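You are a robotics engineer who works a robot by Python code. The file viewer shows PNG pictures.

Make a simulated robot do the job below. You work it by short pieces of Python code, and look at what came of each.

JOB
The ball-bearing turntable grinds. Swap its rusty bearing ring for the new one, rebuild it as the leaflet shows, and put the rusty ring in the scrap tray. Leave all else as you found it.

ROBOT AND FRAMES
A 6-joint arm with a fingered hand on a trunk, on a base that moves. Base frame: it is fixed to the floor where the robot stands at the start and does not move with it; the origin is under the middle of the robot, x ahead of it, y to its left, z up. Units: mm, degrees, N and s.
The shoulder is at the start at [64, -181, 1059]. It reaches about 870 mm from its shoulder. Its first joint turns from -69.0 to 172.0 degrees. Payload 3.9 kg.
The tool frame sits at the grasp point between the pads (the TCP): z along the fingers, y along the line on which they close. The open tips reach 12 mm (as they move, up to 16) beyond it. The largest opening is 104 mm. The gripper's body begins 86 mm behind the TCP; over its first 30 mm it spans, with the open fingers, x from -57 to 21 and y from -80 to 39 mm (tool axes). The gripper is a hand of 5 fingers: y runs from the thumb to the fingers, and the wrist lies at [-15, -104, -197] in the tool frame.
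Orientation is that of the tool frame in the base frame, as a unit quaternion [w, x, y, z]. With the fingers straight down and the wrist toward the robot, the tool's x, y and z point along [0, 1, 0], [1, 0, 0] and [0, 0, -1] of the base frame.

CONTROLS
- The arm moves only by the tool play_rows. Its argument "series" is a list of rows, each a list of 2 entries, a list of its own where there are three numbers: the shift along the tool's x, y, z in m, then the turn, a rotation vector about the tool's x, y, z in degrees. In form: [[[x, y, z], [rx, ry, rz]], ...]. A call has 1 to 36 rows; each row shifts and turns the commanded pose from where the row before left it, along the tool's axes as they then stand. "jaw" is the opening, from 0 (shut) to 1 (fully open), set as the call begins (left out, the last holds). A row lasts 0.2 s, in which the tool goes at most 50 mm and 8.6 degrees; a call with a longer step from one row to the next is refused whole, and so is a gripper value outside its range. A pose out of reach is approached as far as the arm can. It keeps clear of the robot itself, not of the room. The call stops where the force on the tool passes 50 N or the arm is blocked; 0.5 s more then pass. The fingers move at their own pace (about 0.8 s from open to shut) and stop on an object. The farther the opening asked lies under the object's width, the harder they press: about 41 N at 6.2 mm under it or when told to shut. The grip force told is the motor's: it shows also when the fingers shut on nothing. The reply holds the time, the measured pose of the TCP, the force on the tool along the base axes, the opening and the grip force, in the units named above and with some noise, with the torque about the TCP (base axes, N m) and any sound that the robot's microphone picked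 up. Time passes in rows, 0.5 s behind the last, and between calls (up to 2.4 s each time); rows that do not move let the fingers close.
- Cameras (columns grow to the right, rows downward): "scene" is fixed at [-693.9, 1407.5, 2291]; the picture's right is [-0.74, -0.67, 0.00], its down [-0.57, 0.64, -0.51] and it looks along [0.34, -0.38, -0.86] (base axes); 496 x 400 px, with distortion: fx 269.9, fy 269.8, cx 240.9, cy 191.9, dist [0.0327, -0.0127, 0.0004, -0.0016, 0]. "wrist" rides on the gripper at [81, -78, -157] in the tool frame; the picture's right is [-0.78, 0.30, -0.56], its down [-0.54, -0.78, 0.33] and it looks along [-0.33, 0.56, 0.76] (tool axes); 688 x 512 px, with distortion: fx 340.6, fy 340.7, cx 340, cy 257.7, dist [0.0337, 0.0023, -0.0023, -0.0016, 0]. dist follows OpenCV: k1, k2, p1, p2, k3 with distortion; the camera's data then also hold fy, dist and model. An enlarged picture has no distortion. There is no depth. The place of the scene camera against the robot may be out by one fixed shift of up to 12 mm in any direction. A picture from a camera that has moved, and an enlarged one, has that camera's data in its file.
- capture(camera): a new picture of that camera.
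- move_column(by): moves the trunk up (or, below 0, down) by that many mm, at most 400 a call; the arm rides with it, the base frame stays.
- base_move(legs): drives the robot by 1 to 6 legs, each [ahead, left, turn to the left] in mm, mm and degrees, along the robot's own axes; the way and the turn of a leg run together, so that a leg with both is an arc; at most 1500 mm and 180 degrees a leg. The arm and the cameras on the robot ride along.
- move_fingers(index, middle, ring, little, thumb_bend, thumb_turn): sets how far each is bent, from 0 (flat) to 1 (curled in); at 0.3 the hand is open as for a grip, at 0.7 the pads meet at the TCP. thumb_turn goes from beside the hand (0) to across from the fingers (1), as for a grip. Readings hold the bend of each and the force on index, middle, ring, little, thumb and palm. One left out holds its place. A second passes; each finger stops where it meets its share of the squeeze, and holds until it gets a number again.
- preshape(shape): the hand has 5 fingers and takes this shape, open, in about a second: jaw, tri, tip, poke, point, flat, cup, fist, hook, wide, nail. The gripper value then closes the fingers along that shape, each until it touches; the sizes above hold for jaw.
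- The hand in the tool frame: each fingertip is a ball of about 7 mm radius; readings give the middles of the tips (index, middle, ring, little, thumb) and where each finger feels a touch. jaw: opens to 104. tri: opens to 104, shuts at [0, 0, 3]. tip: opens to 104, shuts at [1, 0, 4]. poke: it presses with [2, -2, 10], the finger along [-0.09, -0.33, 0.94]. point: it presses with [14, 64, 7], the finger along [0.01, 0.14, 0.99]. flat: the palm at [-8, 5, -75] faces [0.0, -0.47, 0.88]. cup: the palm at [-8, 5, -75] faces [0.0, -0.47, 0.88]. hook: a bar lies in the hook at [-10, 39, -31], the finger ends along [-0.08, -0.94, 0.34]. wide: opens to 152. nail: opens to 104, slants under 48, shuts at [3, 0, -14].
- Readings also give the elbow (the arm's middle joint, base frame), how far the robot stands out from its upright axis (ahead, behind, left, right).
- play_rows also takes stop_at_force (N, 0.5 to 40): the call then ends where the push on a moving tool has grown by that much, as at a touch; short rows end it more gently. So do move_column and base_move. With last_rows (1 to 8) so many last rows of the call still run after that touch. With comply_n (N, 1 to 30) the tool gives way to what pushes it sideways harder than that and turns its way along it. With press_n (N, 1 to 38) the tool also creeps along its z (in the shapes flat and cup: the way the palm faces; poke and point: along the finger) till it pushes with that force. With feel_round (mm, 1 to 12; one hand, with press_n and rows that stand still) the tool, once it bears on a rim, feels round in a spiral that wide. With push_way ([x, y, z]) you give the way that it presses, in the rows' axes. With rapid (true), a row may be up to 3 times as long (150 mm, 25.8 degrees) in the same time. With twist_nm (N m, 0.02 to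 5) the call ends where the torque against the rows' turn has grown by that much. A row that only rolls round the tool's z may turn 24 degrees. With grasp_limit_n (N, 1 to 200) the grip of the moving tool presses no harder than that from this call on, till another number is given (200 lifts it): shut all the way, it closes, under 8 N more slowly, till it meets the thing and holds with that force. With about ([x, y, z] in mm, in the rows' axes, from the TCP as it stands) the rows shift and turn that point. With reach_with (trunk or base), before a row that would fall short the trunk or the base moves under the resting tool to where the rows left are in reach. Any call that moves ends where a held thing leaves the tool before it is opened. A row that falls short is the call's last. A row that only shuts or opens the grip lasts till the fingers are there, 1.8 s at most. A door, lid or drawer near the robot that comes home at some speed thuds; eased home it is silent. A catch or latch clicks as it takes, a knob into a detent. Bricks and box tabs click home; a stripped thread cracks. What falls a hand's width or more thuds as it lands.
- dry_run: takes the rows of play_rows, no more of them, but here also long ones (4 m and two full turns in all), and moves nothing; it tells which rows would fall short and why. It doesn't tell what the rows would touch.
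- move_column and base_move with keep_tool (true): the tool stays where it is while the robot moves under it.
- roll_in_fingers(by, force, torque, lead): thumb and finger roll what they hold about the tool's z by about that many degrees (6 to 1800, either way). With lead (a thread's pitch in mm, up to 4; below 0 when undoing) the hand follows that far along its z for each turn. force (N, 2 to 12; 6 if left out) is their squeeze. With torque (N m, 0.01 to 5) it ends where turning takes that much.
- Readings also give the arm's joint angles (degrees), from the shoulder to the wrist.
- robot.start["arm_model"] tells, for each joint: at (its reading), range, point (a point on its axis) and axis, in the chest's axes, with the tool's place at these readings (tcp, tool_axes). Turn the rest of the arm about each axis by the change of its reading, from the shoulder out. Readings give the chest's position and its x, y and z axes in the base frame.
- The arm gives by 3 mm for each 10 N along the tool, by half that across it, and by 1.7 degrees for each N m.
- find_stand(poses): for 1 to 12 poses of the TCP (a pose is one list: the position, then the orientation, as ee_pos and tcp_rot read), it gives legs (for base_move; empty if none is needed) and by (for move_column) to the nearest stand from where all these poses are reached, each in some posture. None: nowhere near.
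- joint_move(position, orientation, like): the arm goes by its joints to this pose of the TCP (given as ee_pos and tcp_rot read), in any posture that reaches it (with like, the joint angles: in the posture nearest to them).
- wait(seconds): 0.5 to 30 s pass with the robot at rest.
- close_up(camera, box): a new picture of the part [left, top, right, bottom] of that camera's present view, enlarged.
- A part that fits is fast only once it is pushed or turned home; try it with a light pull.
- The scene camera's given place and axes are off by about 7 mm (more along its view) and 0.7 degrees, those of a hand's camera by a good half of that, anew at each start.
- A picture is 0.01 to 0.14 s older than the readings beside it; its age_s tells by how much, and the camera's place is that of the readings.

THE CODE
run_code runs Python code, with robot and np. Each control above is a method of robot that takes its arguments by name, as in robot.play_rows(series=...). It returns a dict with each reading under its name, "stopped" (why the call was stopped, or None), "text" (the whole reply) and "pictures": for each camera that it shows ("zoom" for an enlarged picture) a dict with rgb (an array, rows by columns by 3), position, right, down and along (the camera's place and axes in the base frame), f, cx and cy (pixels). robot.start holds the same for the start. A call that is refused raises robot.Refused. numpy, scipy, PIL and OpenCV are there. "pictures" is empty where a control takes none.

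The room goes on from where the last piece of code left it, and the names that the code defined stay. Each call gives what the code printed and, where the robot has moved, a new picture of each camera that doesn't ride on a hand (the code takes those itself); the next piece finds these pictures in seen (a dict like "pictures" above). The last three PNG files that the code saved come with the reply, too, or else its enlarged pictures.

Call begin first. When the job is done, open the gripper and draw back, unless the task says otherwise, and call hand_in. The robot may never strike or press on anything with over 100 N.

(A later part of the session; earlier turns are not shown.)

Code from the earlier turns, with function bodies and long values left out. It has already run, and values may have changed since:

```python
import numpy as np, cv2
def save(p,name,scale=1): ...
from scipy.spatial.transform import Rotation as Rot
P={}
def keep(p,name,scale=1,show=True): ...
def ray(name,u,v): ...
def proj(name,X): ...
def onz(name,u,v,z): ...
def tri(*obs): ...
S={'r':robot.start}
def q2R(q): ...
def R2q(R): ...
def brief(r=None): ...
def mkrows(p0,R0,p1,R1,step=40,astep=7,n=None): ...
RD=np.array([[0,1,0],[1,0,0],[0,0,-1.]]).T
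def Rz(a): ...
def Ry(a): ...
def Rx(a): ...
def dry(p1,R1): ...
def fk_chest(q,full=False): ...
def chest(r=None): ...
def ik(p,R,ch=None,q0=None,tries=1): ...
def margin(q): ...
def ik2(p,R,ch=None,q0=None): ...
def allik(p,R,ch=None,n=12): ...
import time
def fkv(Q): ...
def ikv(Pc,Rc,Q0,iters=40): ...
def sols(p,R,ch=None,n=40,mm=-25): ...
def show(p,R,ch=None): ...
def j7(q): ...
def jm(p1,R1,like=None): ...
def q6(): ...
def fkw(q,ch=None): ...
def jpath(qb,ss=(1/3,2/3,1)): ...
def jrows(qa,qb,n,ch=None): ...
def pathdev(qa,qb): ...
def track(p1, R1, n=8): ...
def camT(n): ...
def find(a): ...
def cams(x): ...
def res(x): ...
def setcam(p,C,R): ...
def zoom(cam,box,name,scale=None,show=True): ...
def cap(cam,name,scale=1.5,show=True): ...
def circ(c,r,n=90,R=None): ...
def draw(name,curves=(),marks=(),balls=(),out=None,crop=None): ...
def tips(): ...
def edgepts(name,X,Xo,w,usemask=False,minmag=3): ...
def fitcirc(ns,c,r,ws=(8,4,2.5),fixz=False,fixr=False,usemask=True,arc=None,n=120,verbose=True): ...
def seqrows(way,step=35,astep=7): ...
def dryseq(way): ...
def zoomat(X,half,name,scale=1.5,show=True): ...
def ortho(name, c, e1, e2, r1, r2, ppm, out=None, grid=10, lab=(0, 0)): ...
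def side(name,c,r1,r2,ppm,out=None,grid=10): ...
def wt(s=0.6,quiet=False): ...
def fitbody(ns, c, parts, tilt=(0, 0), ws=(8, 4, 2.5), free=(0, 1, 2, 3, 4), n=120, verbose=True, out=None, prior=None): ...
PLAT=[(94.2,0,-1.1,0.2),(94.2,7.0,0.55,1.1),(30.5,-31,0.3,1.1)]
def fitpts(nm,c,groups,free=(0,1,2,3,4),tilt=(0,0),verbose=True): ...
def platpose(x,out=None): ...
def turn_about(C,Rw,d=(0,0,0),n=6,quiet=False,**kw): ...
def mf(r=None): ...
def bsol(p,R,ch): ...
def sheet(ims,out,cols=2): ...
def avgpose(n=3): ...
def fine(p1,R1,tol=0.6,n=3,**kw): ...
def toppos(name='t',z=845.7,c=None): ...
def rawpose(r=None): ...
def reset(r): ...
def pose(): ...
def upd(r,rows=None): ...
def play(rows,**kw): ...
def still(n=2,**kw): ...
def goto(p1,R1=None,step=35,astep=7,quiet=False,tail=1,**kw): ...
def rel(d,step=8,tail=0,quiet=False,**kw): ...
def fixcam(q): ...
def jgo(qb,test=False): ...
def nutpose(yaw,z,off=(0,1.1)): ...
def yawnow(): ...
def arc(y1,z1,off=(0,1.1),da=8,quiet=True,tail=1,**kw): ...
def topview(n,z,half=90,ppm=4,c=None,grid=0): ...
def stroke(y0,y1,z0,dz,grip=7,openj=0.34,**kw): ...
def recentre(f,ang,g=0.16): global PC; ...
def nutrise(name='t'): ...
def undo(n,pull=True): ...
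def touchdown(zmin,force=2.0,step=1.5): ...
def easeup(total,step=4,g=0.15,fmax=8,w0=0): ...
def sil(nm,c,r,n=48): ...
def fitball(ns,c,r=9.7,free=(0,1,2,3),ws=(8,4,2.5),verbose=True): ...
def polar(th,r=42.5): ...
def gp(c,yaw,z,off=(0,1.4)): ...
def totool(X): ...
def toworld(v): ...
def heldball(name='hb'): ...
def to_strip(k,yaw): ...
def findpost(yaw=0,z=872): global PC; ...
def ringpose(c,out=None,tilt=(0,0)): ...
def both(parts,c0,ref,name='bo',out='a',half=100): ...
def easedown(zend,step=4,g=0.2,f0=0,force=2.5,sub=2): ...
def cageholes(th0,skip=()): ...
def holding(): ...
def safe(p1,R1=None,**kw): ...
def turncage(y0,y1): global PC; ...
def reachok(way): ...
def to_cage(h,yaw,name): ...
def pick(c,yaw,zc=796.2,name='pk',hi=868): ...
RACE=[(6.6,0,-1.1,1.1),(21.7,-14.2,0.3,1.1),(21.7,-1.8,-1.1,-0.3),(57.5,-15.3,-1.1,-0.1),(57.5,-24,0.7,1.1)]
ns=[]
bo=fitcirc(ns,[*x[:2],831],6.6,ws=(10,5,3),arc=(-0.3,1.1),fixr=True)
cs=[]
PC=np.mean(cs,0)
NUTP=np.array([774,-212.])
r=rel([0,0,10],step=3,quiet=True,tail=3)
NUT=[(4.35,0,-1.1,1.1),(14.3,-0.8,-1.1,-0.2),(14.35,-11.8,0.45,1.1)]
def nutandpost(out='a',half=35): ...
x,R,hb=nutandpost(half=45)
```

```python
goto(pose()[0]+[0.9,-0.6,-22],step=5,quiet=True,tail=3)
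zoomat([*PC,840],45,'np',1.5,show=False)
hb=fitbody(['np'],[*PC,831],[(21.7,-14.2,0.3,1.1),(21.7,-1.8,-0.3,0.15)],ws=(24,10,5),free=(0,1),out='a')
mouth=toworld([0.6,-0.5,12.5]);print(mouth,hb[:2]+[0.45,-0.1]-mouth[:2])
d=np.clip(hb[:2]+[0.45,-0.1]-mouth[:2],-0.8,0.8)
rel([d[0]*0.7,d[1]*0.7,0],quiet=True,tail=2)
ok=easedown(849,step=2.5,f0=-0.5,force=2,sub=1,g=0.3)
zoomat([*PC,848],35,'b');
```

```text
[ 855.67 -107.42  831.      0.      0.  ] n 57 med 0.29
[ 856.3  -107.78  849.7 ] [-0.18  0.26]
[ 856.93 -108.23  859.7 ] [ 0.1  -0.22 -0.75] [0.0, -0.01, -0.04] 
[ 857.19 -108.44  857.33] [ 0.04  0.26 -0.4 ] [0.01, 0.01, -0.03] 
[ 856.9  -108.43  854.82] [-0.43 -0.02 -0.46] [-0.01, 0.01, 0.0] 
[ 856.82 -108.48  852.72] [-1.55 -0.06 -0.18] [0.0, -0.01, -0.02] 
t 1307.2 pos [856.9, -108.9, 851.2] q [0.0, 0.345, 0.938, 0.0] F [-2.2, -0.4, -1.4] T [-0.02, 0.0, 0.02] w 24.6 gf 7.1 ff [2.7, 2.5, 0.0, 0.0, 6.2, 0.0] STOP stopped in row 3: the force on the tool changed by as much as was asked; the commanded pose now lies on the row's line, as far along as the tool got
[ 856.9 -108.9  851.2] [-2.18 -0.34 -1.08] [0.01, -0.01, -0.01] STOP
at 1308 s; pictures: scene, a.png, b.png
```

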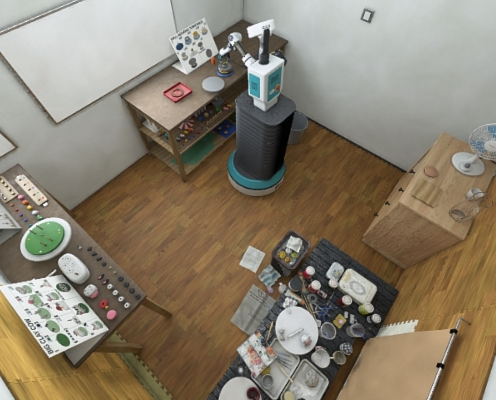

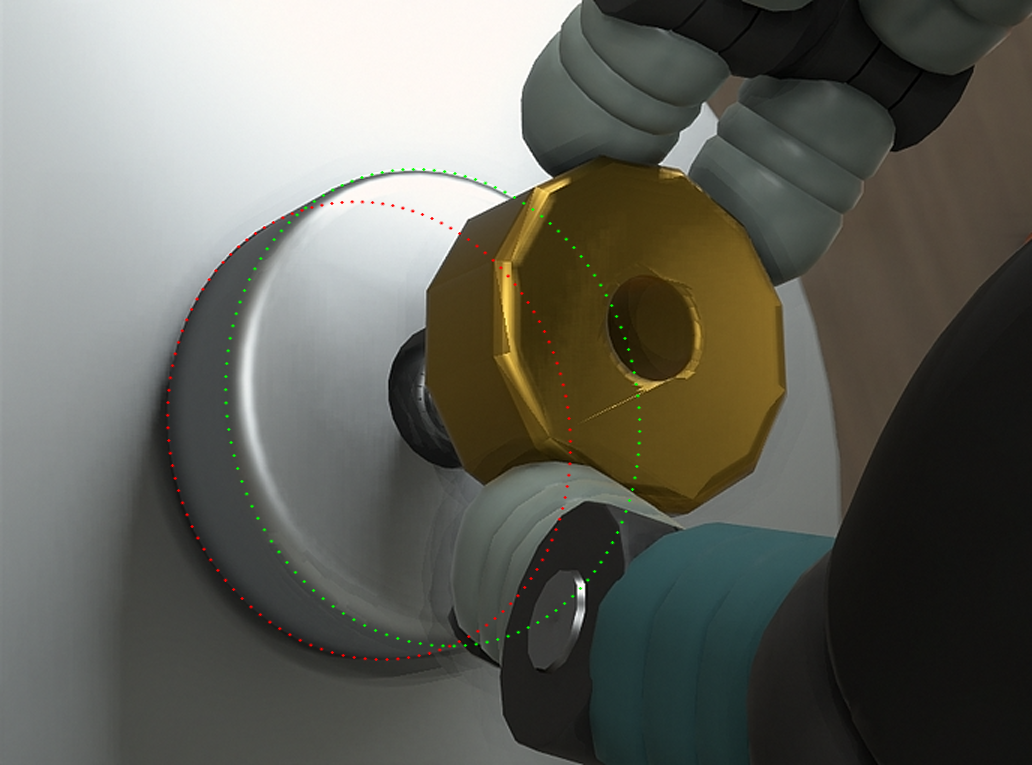

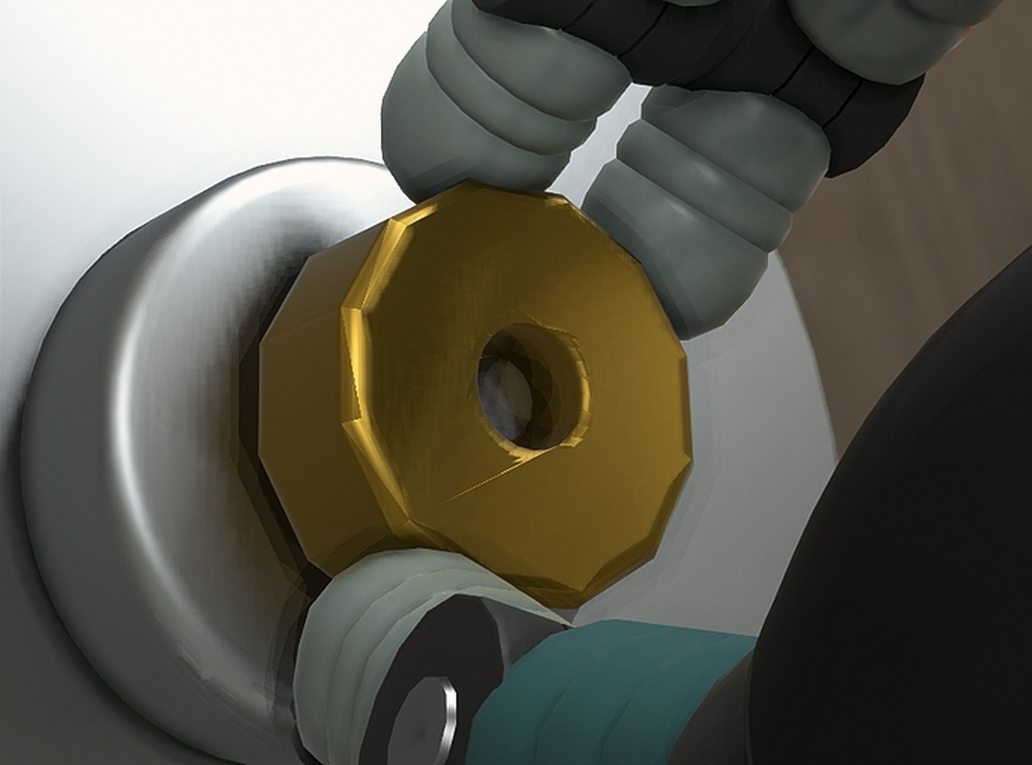

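```python
r=rel([-0.6,-0.1,-0.7],quiet=True,tail=4);print(mf())
OFF=(0.3,-0.2)
PC=toworld([*OFF,0])[:2];z=pose()[0][2];print(PC,z)
for y in (20,-15,-45):
    r=arc(y,pose()[0][2]-0.15,off=OFF,da=6,tail=3);print(y,mf(),r['ft_torque'],r['finger forces'],r['fingertips'][4])
    f=mf();PC=PC+np.clip(f[:2]*0.12,-0.5,0.5)
r=rel([0,0,2.5],tail=4,quiet=True);print('pull',mf());rel([0,0,-2.5],tail=1,quiet=True)
zoomat([*PC,848],35,'b');
```

```text
[ 0.67  0.11 -0.88]
[ 856.04 -108.96] 850.8537244187751
20 [-1.45  1.19 -0.65] [0.0, 0.01, 0.03] [3.0, 2.5, 0.0, 0.1, 5.6, 0.0] [0.3, -19.8, 3.0]
-15 [-1.67  0.71 -0.16] [-0.01, 0.0, 0.06] [2.8, 2.2, 0.0, 0.0, 5.3, 0.0] [0.3, -19.8, 3.0]
-45 [-1.84  0.86 -0.96] [0.06, 0.03, 0.03] [2.7, 2.2, 0.0, 0.0, 5.6, 0.0] [-1.1, -19.0, 2.7]
pull [-1.5   1.22 -3.54]
at 1316 s; pictures: scene, b.png
```

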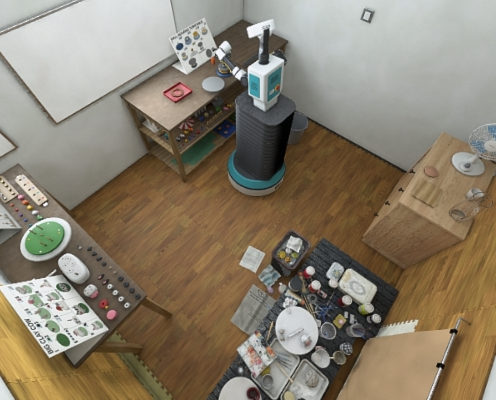

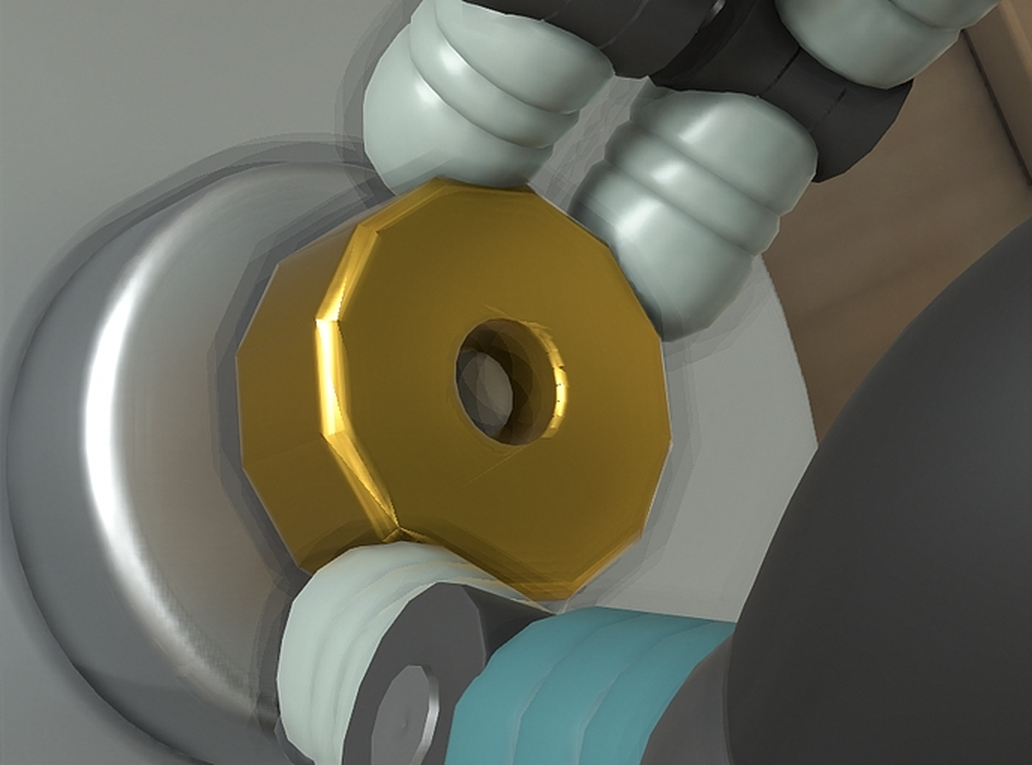

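```python
ZN=[850.0];NT=[1]
def doup(n,grip=7,twist=0.14):
    for i in range(n):
        z0=max(844.8,ZN[0])
        still(2,jaw=0.35);arc(57,z0,off=(0,0.5),da=8.4,tail=0)
        r=still(6,jaw=0.15,grasp_limit_n=grip);w=r['grip_width']
        if not 19<w<28: print('odd grip',w);return 'odd'
        r=arc(-45,z0-0.3,off=(0,0.5),da=8,tail=3,twist_nm=twist);f=mf();tq=r['ft_torque'][2];NT[0]+=1;ZN[0]-=0.31
        print(NT[0],round(z0,1),w,f,tq,r['fingertips'][4],PC,[l for l in r['text'].split('\n') if 'sound' in l or 'heard' in l])
        if r['stopped'] or tq>0.11: return 'tight?'
        recentre(f,-102,0.1)
t=time.time();print(doup(10),time.time()-t)
zoomat([*PC,846],35,'b');
```

```text
2 850.0 23.2 [ 0.37  1.79 -0.31] 0.02 [0.8, -19.8, 2.9] [ 855.45 -108.63] []
3 849.7 22.5 [4.14 1.87 0.23] 0.05 [-0.5, -19.8, 3.1] [ 855.54 -108.55] []
4 849.4 24.6 [-0.89  2.44  0.6 ] 0.03 [-0.3, -19.5, 2.1] [ 855.82 -108.63] []
5 849.1 22.6 [-1.61  2.84  1.74] 0.05 [0.5, -20.6, 3.5] [ 855.88 -108.47] []
6 848.8 24.7 [ 1.58 -1.36 -0.04] -0.02 [-0.5, -19.0, 2.9] [ 855.91 -108.26] []
7 848.5 22.2 [ 3.94 -2.06  1.23] 0.01 [0.2, -18.7, 3.2] [ 855.93 -108.39] []
8 848.1 24.2 [-0.03  1.31  0.22] 0.03 [0.6, -19.0, 2.9] [ 856.05 -108.66] []
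9 847.8 24.3 [-0.75  0.88 -1.93] 0.02 [0.6, -19.7, 2.5] [ 856.1  -108.59] []
10 847.5 24.4 [1.29 3.51 2.7 ] 0.01 [-0.3, -20.3, 3.0] [ 856.1  -108.52] []
11 847.2 23.4 [-0.61  1.82  0.32] 0.02 [0.3, -19.4, 2.7] [ 856.3  -108.39] []
None 191.34429335594177
at 1419 s; pictures: scene, b.png
```

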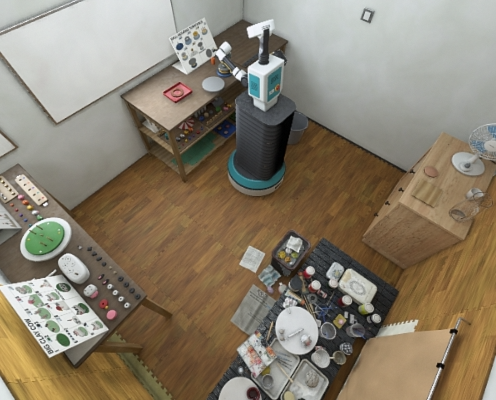

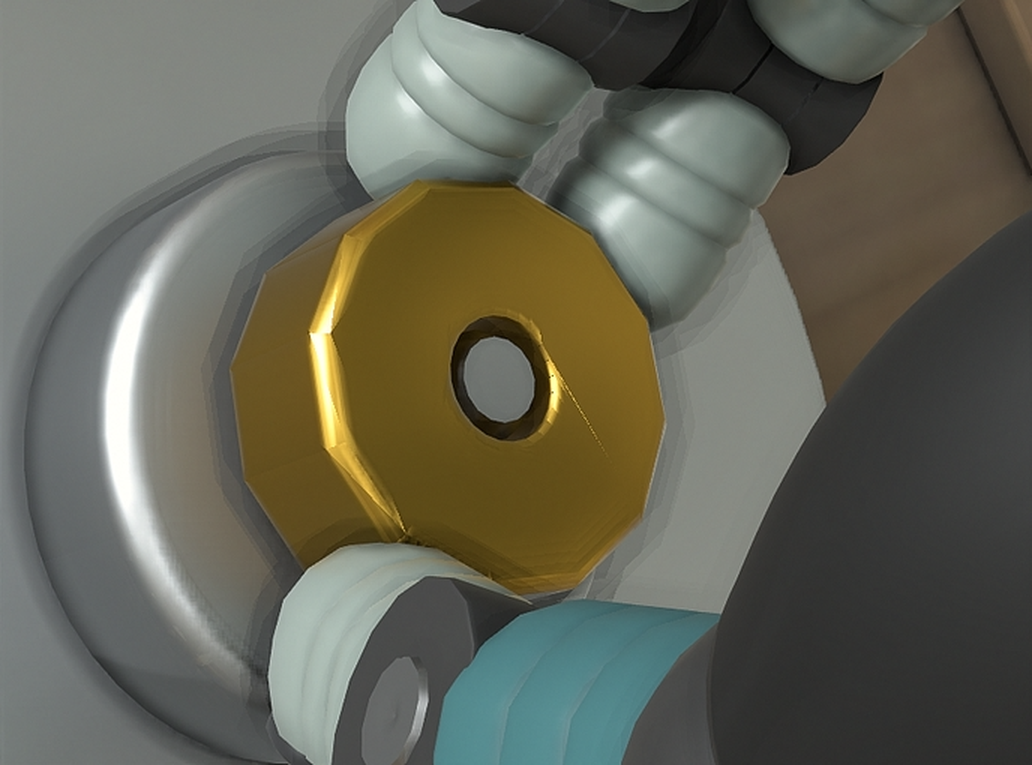

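```python
ZN[0]=846.0
print(doup(6,grip=8));brief()
zoomat([*PC,846],35,'b');
```

```text
12 846.0 22.5 [3.73 0.35 0.06] 0.02 [1.0, -19.7, 2.5] [ 856.35 -108.28] []
13 845.7 24.5 [-0.37  1.2  -0.14] 0.03 [-0.6, -20.4, 3.6] [ 856.55 -108.41] []
14 845.4 22.9 [-0.35  0.32  0.19] 0.05 [-1.2, -20.0, 3.3] [ 856.58 -108.34] []
t 1458.0 pos [856.4, -107.5, 844.9] q [0.003, 0.784, 0.621, 0.001] F [-1.3, 2.6, -0.4] T [0.01, 0.0, 0.11] w 20.3 gf 7.9 ff [7.6, 2.3, 0.0, 0.0, 8.1, 0.0] STOP stopped in row 10: the torque grew by the amount asked; the commanded pose is now the measured one
15 845.1 22.1 [-1.3  2.6 -0.4] 0.11 [-1.9, -19.8, 3.3] [ 856.57 -108.31] []
tight?
t 1458.0 pos [856.4, -107.5, 844.9] q [0.003, 0.784, 0.621, 0.001] F [-1.3, 2.6, -0.4] T [0.01, 0.0, 0.11] w 20.3 gf 7.9 ff [7.6, 2.3, 0.0, 0.0, 8.1, 0.0] STOP stopped in row 10: the torque grew by the amount asked; the commanded pose is now the measured one
at 1458 s; pictures: scene, b.png
```

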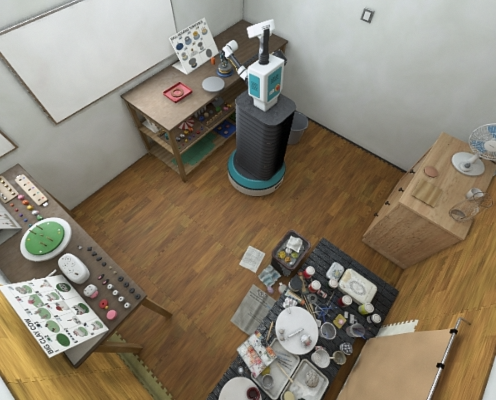

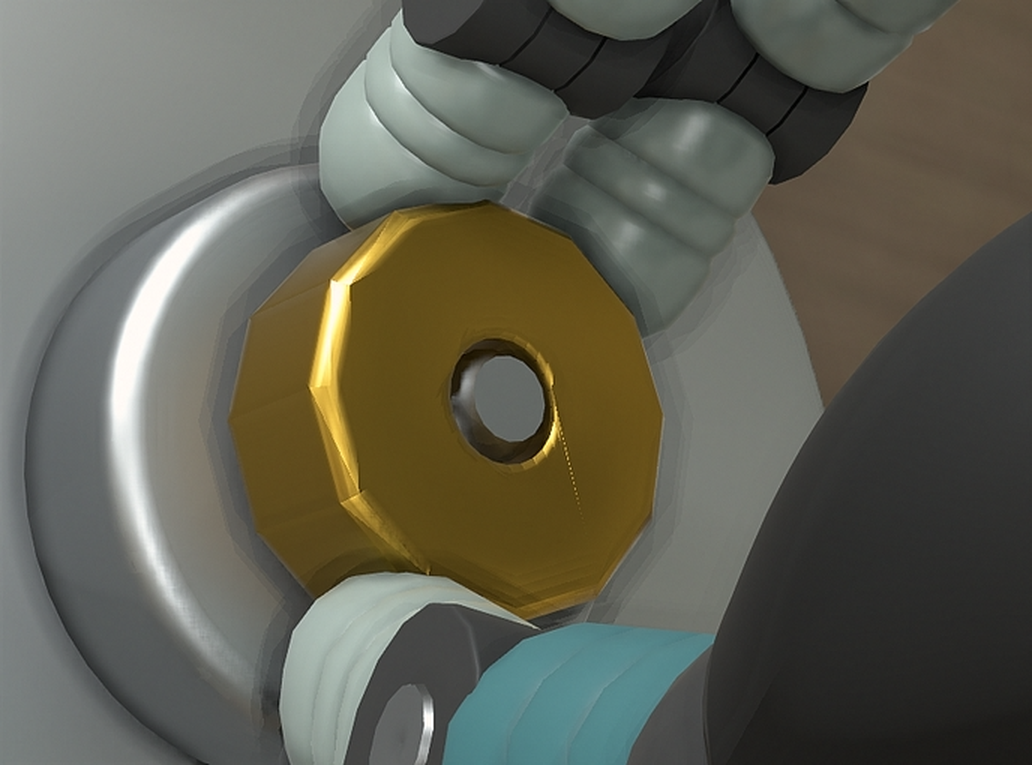

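```python
still(3,jaw=0.35);arc(45,844.6,off=(0,0.5),da=8,tail=1)
r=still(6,jaw=0.15,grasp_limit_n=7);r=still(3,jaw=0.15,grasp_limit_n=17);print(r['grip_width'],r['touch'],mf(),r['ft_torque'])
zoomat([*PC,800],100,'k0',1,show=False)
for y in range(40,-20,-5):
    r=arc(y,844.6,off=(0,0.5),da=2.6,tail=2);print(y,mf(),r['ft_torque'],r['finger forces'],r['fingertips'][4],[l for l in r['text'].split('\n') if 'sound' in l or 'heard' in l])
    if r['ft_torque'][2]>0.27 or np.linalg.norm(mf()[:2])>6: break
zoomat([*PC,800],100,'k1',1,show=False)
r=still(3,jaw=0.37)
sheet([topview('k0',775),topview('k1',775)],'a')
```

```text
23.9 [[7.7, 14.2, 3.4], [-7.0, 13.9, 3.8], None, None, [1.0, -13.8, 3.4]] [-0.14 -0.02 -0.04] [-0.04, 0.0, 0.02]
40 [ 0.65 -0.9  -0.19] [0.02, -0.04, 0.07] [7.0, 8.4, 0.1, 0.0, 14.8, 0.1] [-2.5, -19.2, 3.0] []
35 [ 0.06 -1.02 -0.07] [-0.03, 0.0, 0.15] [8.4, 6.9, 0.0, 0.0, 15.4, 0.0] [-2.5, -19.2, 3.0] []
30 [-0.58 -1.67  0.06] [-0.03, 0.01, 0.17] [7.5, 7.3, 0.0, 0.0, 14.3, 0.1] [0.6, -19.3, 2.6] []
25 [-0.39 -1.27 -0.89] [-0.01, 0.02, 0.23] [7.8, 7.5, 0.0, 0.0, 14.1, 0.0] [0.6, -19.3, 2.6] []
20 [-2.1  -0.51 -0.48] [0.01, 0.02, 0.24] [8.7, 7.2, 0.0, 0.0, 14.9, 0.0] [0.6, -19.3, 2.6] []
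15 [-1.56 -0.23 -0.75] [0.01, 0.0, 0.27] [9.1, 7.3, 0.0, 0.0, 15.1, 0.0] [-1.3, -19.2, 2.3] []
10 [-2.09  0.22 -0.67] [-0.01, -0.02, 0.31] [10.8, 7.1, 0.0, 0.1, 15.9, 0.0] [0.1, -18.4, 2.9] []
at 1474 s; pictures: scene, a.png
```

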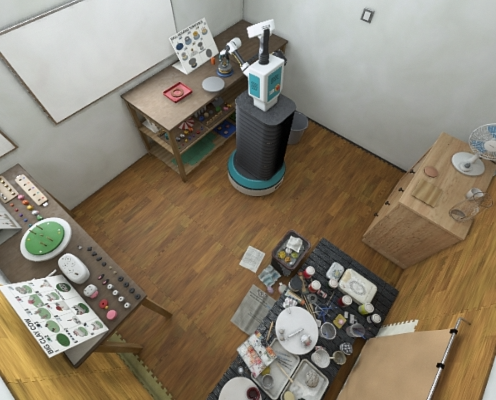

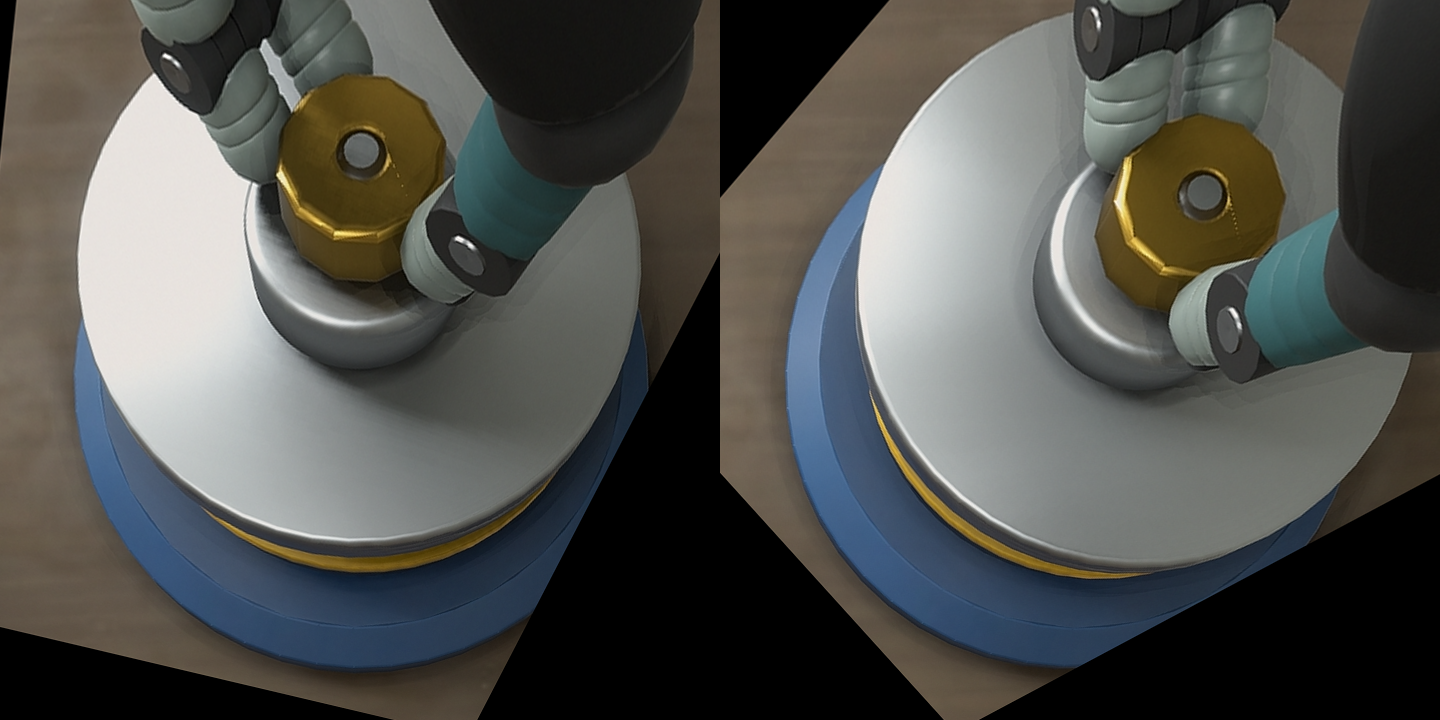

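```python
rel([0,0,30],step=6,quiet=True)
cs=[]
for yaw in (10,50,-30): cs.append(findpost(yaw,z=880))
PC=np.mean(cs,0);print(PC)
safe([800,-130,880],Ry(-30)@RD,quiet=True,tail=2);zoomat([*PC,832],40,'n5',1.5,show=False);i1=side('n5',PC,(-40,40),(800,860),7,grid=5);i0=side('n4',[852.8,-107.2],(-40,40),(800,860),7,grid=5)
safe([850,-110,950],RD,quiet=True)
r=upd(robot.base_move(legs=[[-75,0,0],[0,285,0]]));print(r['robot x, y, heading'],r['chest position'],r['ee_pos'])
ns=[]
for i,(p1,yaw) in enumerate((([770,60,900],0),([760,100,900],35))):
    safe(p1,Rz(yaw)@RD,quiet=True,tail=2);cap('wrist',f'pl{i}',1,False);ns.append(f'pl{i}')
pp=fitcirc(ns,[779,112,798.5],94.2,ws=(10,5,2.5),fixr=True,arc=(-1.1,0.5))
sheet([i0,i1]+[draw(n,[circ(pp[:3],94.2)],out=False) for n in ns],'a')
```

```text
post [ 855.24 -107.52] [-1.33  0.78]
post [ 855.22 -108.29] [-1.35  0.01]
post [ 855.94 -107.23] [-0.64  1.07]
[ 855.47 -107.68]
[154.1, 418.6, 0.1] [151.6, 415.6, 1167.3] [773.2, 173.8, 950.6]
[779.27 110.66 797.32  94.2 ] n 122 med 0.24
at 1490 s; pictures: scene, a.png
```

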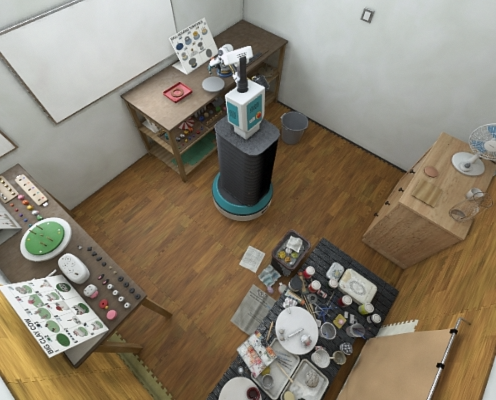

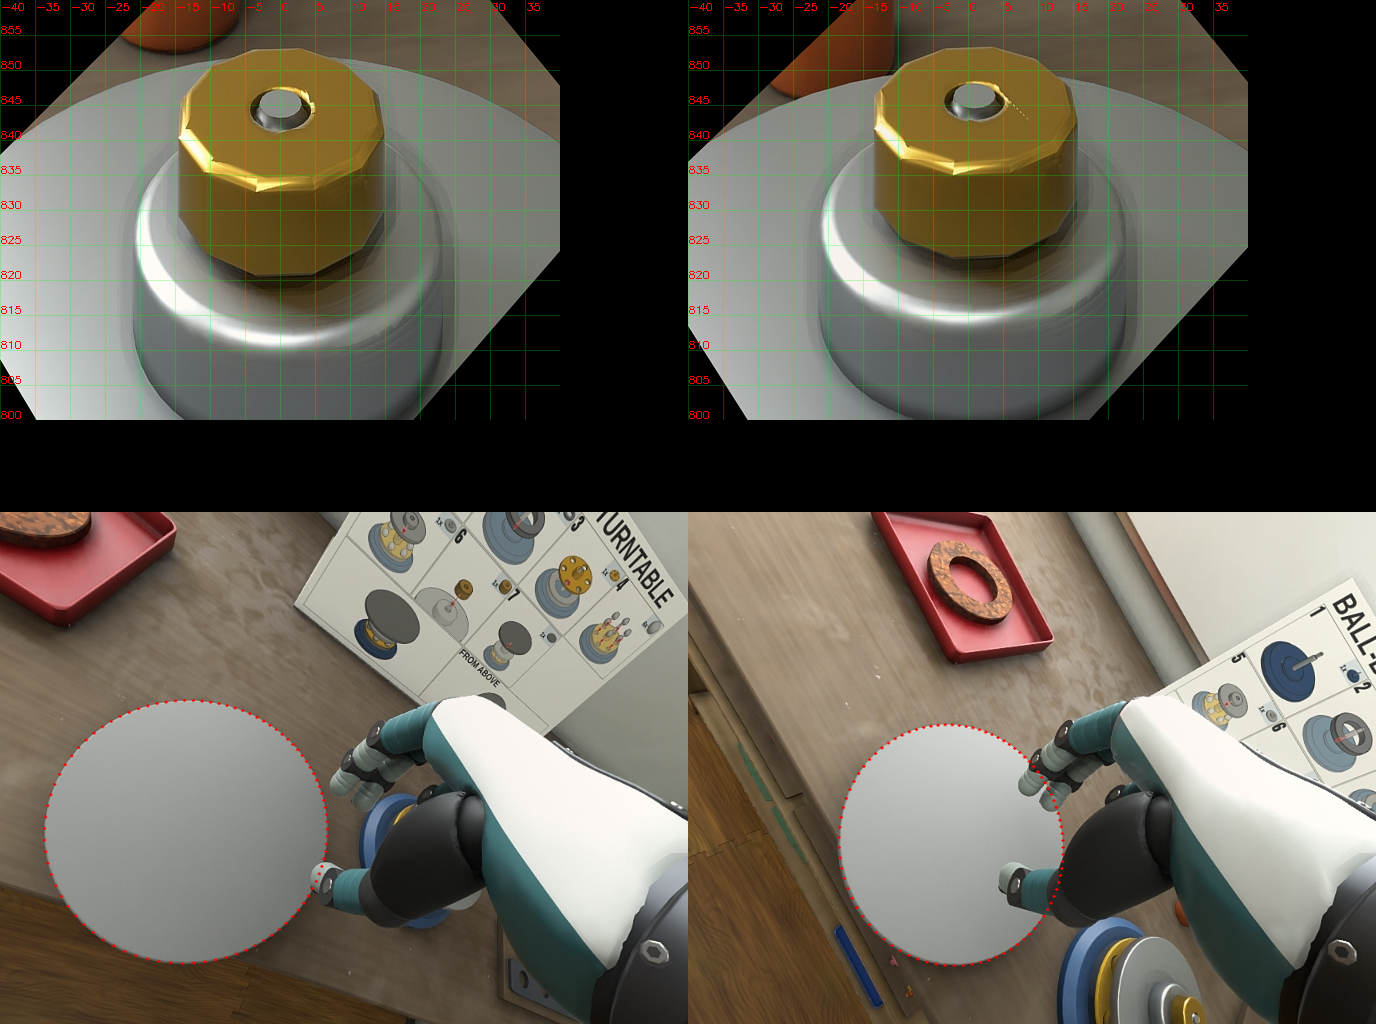

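```python
import inspect
print(brief())
print(pose())
print(q6())
print(PLAT); print(RACE)
```

```text
t 1490.3 pos [759.2, 99.0, 898.7] q [0.003, 0.459, 0.888, -0.003] F [-0.2, 0.5, -0.4] T [0.01, 0.02, -0.02] w 38.1 gf 0.1 ff [0.0, 0.0, 0.0, 0.0, 0.0, 0.0]  
None
(array([759.43,  99.29, 899.07]), array([[-0.58,  0.82,  0.  ],
       [ 0.82,  0.58, -0.01],
       [-0.01, -0.  , -1.  ]]))
[ 45.9  23.1  86.8  42.9 -96.  -28.8]
[(94.2, 0, -1.1, 0.2), (94.2, 7.0, 0.55, 1.1), (30.5, -31, 0.3, 1.1)]
[(6.6, 0, -1.1, 1.1), (21.7, -14.2, 0.3, 1.1), (21.7, -1.8, -1.1, -0.3), (57.5, -15.3, -1.1, -0.1), (57.5, -24, 0.7, 1.1)]
at 1490 s; pictures: none, as the robot has not moved
```

```python
print(S['r'].keys())
r=safe([810,190,960],RD)
print(q6())
jgo([24,0,112,0,-45,0],test=True)
```

```text
dict_keys(['stopped', 'text', 'time', 'ee_pos', 'tcp_rot', 'ft_force', 'mean force', 'ft_torque', 'grip_width', 'gripper_force', 'shape', 'bend', 'finger forces', 'fingertips', 'joint angles', 'elbow', "joints allow a turn about the tool's z of", 'trunk travel left (down, up)', 'robot x, y, heading', 'stands out', 'chest position', 'chest axes', 'pictures'])
t 1492.2 pos [809.1, 190.2, 961.5] q [-0.002, 0.709, 0.706, 0.003] F [-0.1, -0.1, 0.1] T [-0.01, -0.02, 0.0] w 38.1 gf 0.0 ff [0.0, 0.0, 0.0, 0.0, 0.0, 0.0]  
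[ 54.9  -0.1  84.   -0.1 -96.5   0.4]
to [792.96 190.97 986.12] 13 every row is in reach
at 1492 s; pictures: scene
```

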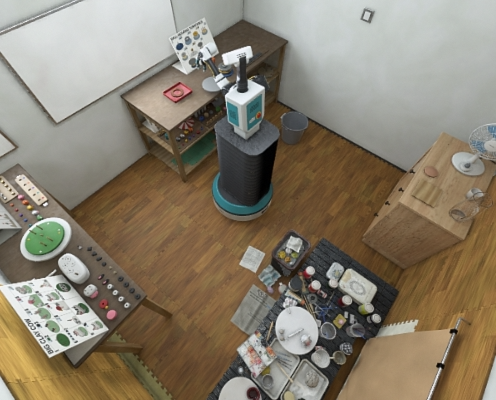

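```python
jgo([24,0,112,0,-45,0])
jgo([24,0,112,0,-45,0])
jgo([17,0,90,0,25,0],test=True)
```

```text
to [792.96 190.97 986.12] 13 every row is in reach
t 1495.2 pos [793.3, 188.6, 982.5] q [0.289, 0.642, 0.647, 0.294] F [-1.3, 0.6, -0.2] T [-0.02, 0.03, -0.02] w 38.1 gf 0.1 ff [0.1, 0.0, 0.0, 0.0, 0.0, 0.0]  
[ 24.1   0.3 111.7   0.7 -44.9  -0.2] [329.5, 231.8, 861.4]
to [790.67 191.12 986.58] 2 every row is in reach
t 1496.0 pos [792.1, 188.9, 982.4] q [0.29, 0.646, 0.643, 0.292] F [-0.7, -0.4, 0.0] T [0.01, 0.02, 0.01] w 38.1 gf 0.0 ff [0.0, 0.0, 0.0, 0.1, 0.0, 0.0]  
[ 23.9  -0.1 112.   -0.2 -45.1   0.2] [326.5, 236.7, 860.3]
to [787.18 191.1  984.66] 11 every row is in reach
at 1496 s; pictures: scene
```

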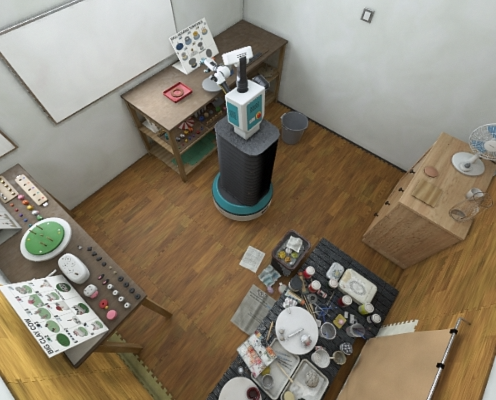

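```python
jgo([17,0,90,0,25,0])
print(pose())
R5=Ry(-95)@RD;R8=Ry(-98)@RD;R11=Ry(-101)@RD;R14=Ry(-104)@RD
print(R5)
reachok([([690,111,910],R5),([663,111,856],R5),([663,111,797],R5),([712,111,797],R5),([712,111,830],R11),([712,111,910],R11)])
cap('wrist','w')
```

```text
to [787.18 191.1  984.66] 11 every row is in reach
t 1498.7 pos [789.7, 188.7, 983.8] q [0.5, 0.501, 0.501, 0.498] F [-0.7, 0.0, 0.5] T [-0.01, 0.0, 0.03] w 38.1 gf 0.1 ff [0.1, 0.0, 0.0, 0.0, 0.0, 0.0]  
[17.1  0.  90.1  0.2 24.8 -0.4] [288.9, 238.5, 848.6]
(array([789.47, 188.66, 983.52]), array([[ 0.,  0.,  1.],
       [ 1.,  0., -0.],
       [-0.,  1., -0.]]))
[[ 0.   -0.09  1.  ]
 [ 1.    0.    0.  ]
 [ 0.    1.    0.09]]
at 1499 s; pictures: scene, w.png
```

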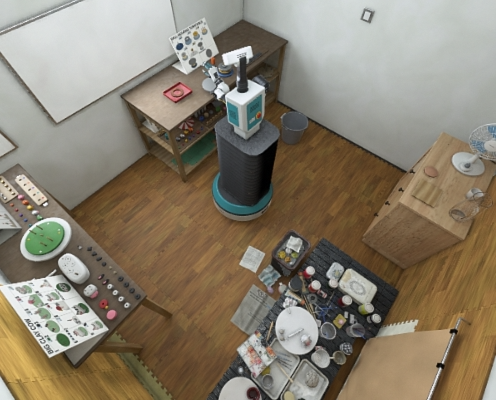

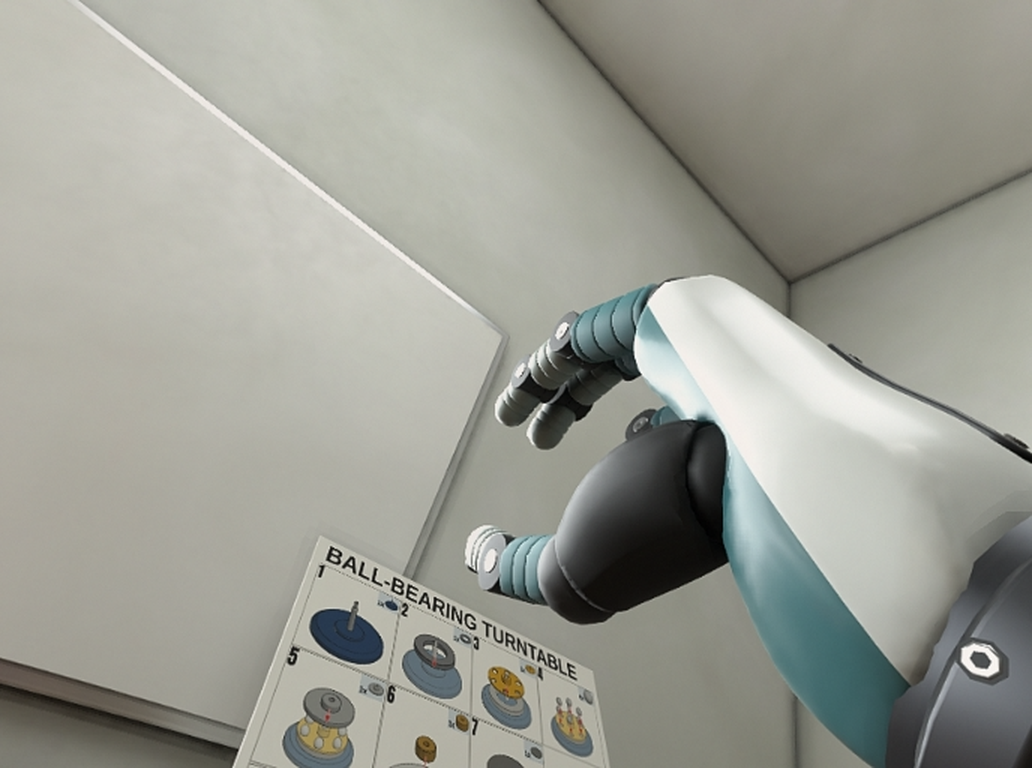

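```python
still(3,jaw=0.18,grasp_limit_n=10)
safe([690,111,910],R5)
safe([660,111,856],R5)
r=safe([660,111,800],R5,step=12,stop_at_force=4)
print(tips())
cap('wrist','w')
x=platpose(np.array([779.3,110.7,790.5,0,0]),out='pp')
```

```text
t 1501.9 pos [691.4, 110.4, 907.7] q [0.523, 0.475, 0.478, 0.522] F [-0.3, -0.2, 0.7] T [0.01, 0.03, 0.0] w 18.6 gf 0.0 ff [0.1, 0.1, 0.0, 0.1, 0.1, 0.0]  
t 1502.9 pos [660.1, 110.7, 855.2] q [0.519, 0.478, 0.478, 0.523] F [0.5, -0.8, -0.2] T [-0.01, -0.01, 0.02] w 18.6 gf 0.0 ff [0.0, 0.0, 0.0, 0.1, 0.0, 0.0]  
t 1505.8 pos [659.0, 111.3, 799.8] q [0.52, 0.478, 0.478, 0.523] F [0.6, -0.4, 0.1] T [0.01, -0.03, -0.01] w 18.6 gf 0.1 ff [0.0, 0.1, 0.0, 0.0, 0.0, 0.0]  
[[662.5  120.71 815.94]
 [661.4  102.6  817.23]
 [605.06  85.77 787.89]
 [598.45  75.06 786.7 ]
 [664.02 110.55 783.74]]
[783.14 110.12 790.65  -0.2    0.35] n 54 med 0.22
at 1506 s; pictures: scene, w.png, pp.png
```

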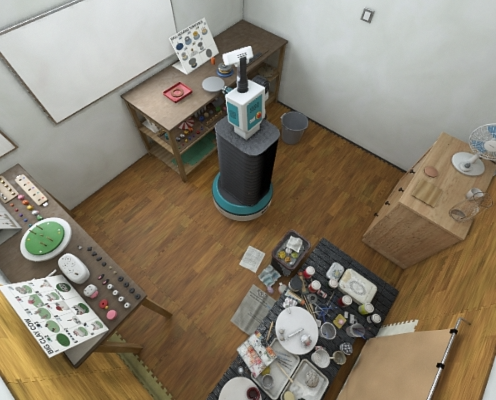

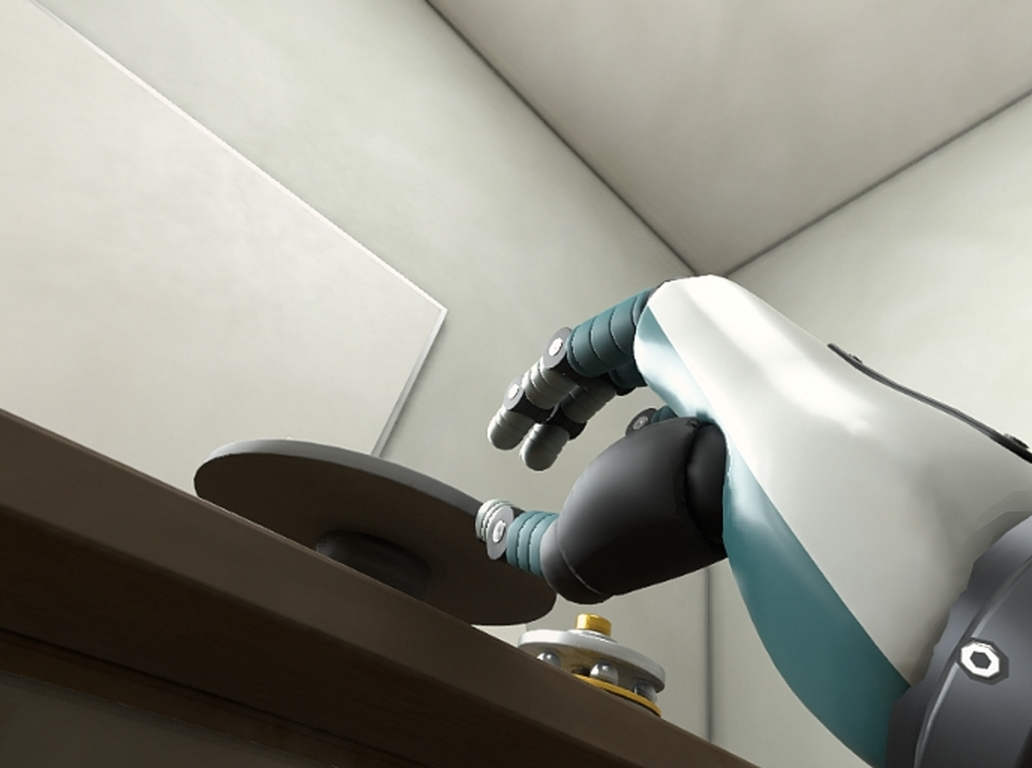

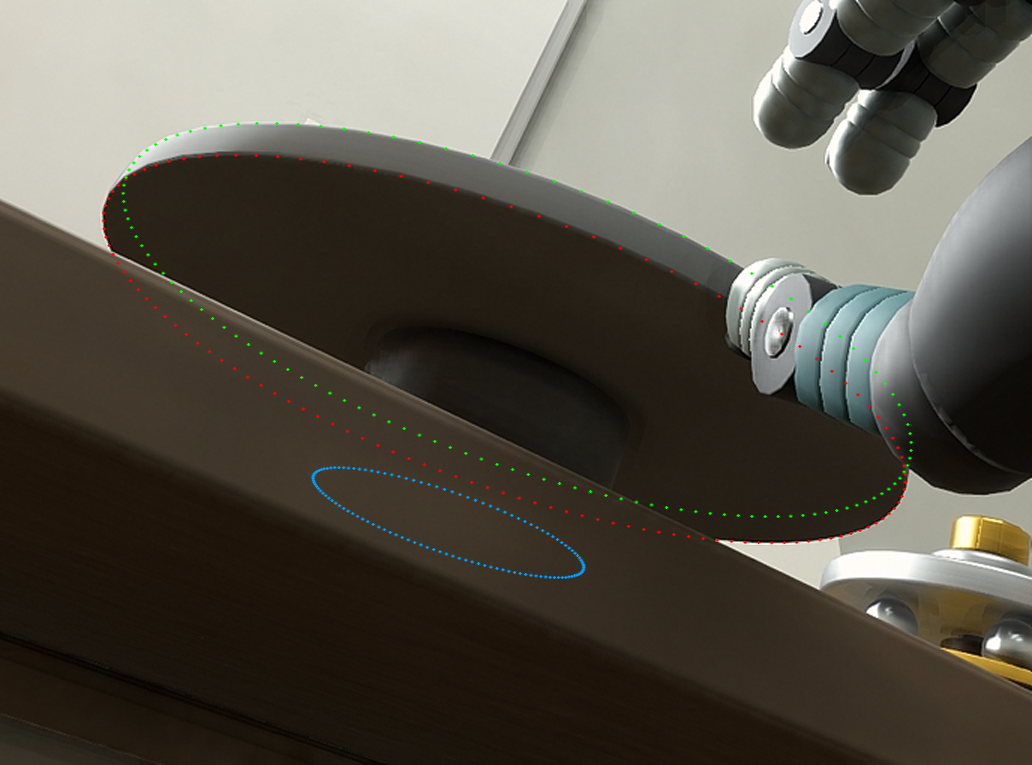

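```python
r=safe([660,110.5,796],R5,step=4)
print(tips())
r=safe([690,110.5,796],R5,step=5,stop_at_force=2.5)
print(tips()); 
if not r['stopped']:
    r=safe([713,110.5,796],R5,step=4,stop_at_force=2.5)
print(tips(),mf())
cap('wrist','w')
x=platpose(x,out='pp')
```

```text
t 1506.3 pos [659.4, 110.0, 797.4] q [0.524, 0.476, 0.476, 0.522] F [0.3, -0.3, -0.2] T [-0.05, 0.0, 0.02] w 18.6 gf 0.0 ff [0.0, 0.0, 0.1, 0.0, 0.0, 0.0]  
[[662.71 119.96 812.44]
 [661.57 101.86 813.76]
 [605.27  85.08 784.33]
 [598.64  74.38 783.14]
 [664.28 109.74 780.26]]
t 1508.6 pos [689.9, 110.3, 796.5] q [0.522, 0.479, 0.477, 0.519] F [-0.1, 0.6, 0.1] T [0.0, -0.02, 0.0] w 18.6 gf 0.1 ff [0.0, 0.1, 0.0, 0.1, 0.0, 0.0]  
[[692.91 120.04 812.15]
 [691.77 101.94 813.47]
 [635.36  85.22 784.18]
 [628.72  74.53 783.01]
 [694.39 109.83 779.97]]
t 1510.4 pos [712.7, 109.3, 797.3] q [0.522, 0.478, 0.478, 0.52] F [-0.2, 0.9, 1.0] T [0.0, 0.04, -0.02] w 18.9 gf 0.0 ff [0.1, 0.1, 0.0, 0.0, 1.7, 0.0]  
[[715.85 119.79 812.35]
 [714.72 101.69 813.67]
 [658.34  84.91 784.38]
 [651.71  74.21 783.21]
 [717.8  109.77 780.61]] [-0.2  0.9  1. ]
[777.35 116.27 786.52  -1.52   1.2 ] n 44 med 0.45
at 1510 s; pictures: scene, w.png, pp.png
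```

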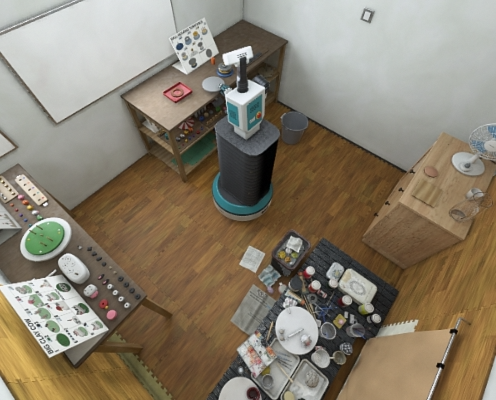

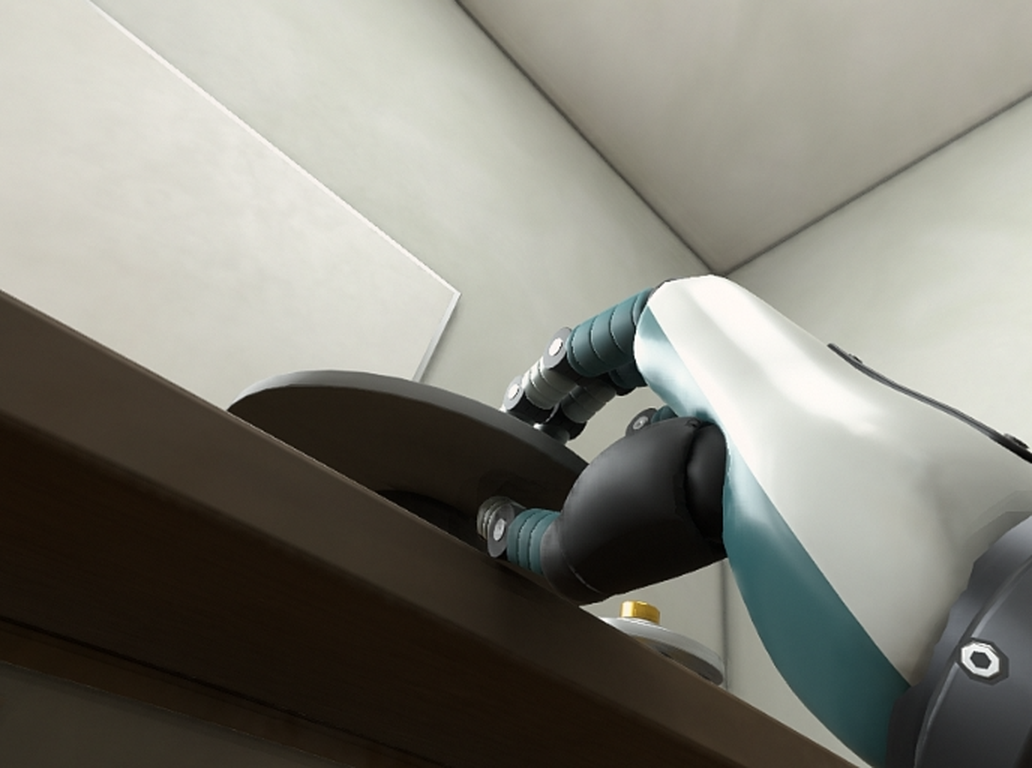

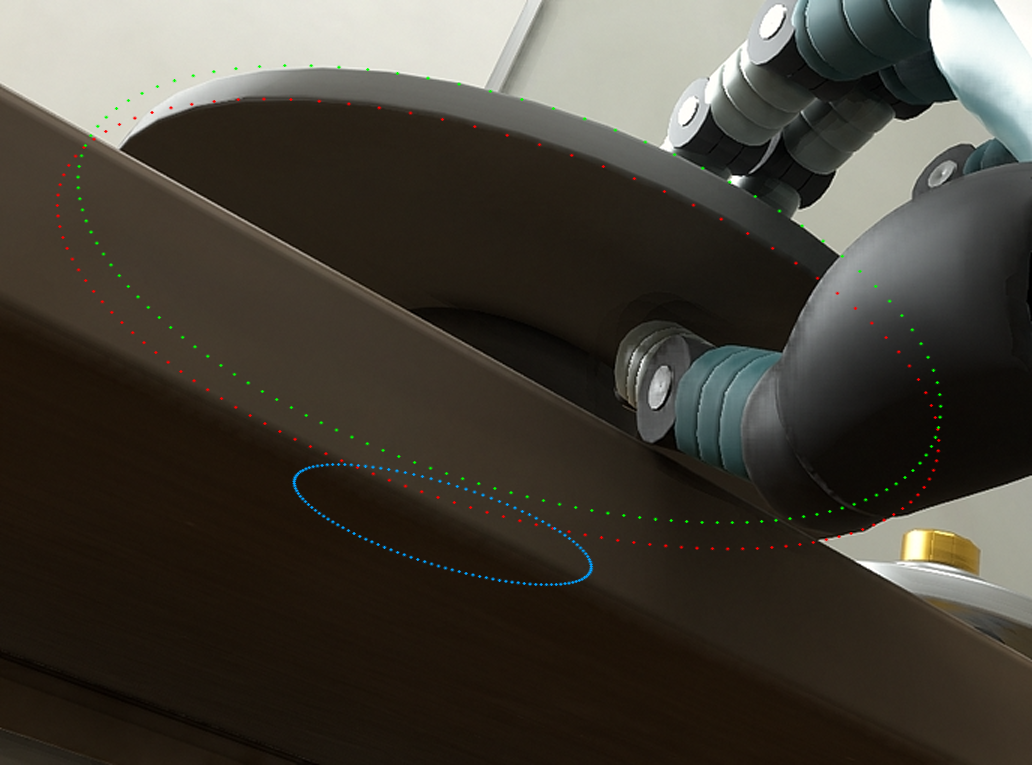

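```python
r=still(6,jaw=0,grasp_limit_n=10);brief();print(tips())
r=still(5,jaw=0,grasp_limit_n=200);brief();print(tips(),mf())
cap('wrist','w')
```

```text
t 1512.6 pos [713.1, 109.2, 797.1] q [0.522, 0.479, 0.477, 0.519] F [0.3, 0.7, -0.7] T [-0.03, 0.0, 0.0] w 2.8 gf 9.8 ff [5.0, 5.1, 0.0, 0.1, 9.6, 0.1]  
[[716.17 119.87 804.8 ]
 [716.12 100.57 805.02]
 [648.34  84.79 786.41]
 [643.57  73.6  784.4 ]
 [717.03 110.36 786.62]]
t 1513.7 pos [712.9, 109.3, 797.0] q [0.522, 0.478, 0.477, 0.521] F [0.3, 1.4, -0.9] T [0.0, -0.05, 0.02] w 0.1 gf 41.2 ff [20.3, 19.5, 0.0, 0.0, 40.0, 0.1]  
[[716.95 118.97 803.97]
 [715.93 101.97 803.69]
 [648.08  84.2  787.09]
 [643.09  72.4  784.16]
 [715.67 109.76 788.31]] [ 0.44 -0.01  0.28]
at 1514 s; pictures: scene, w.png
```

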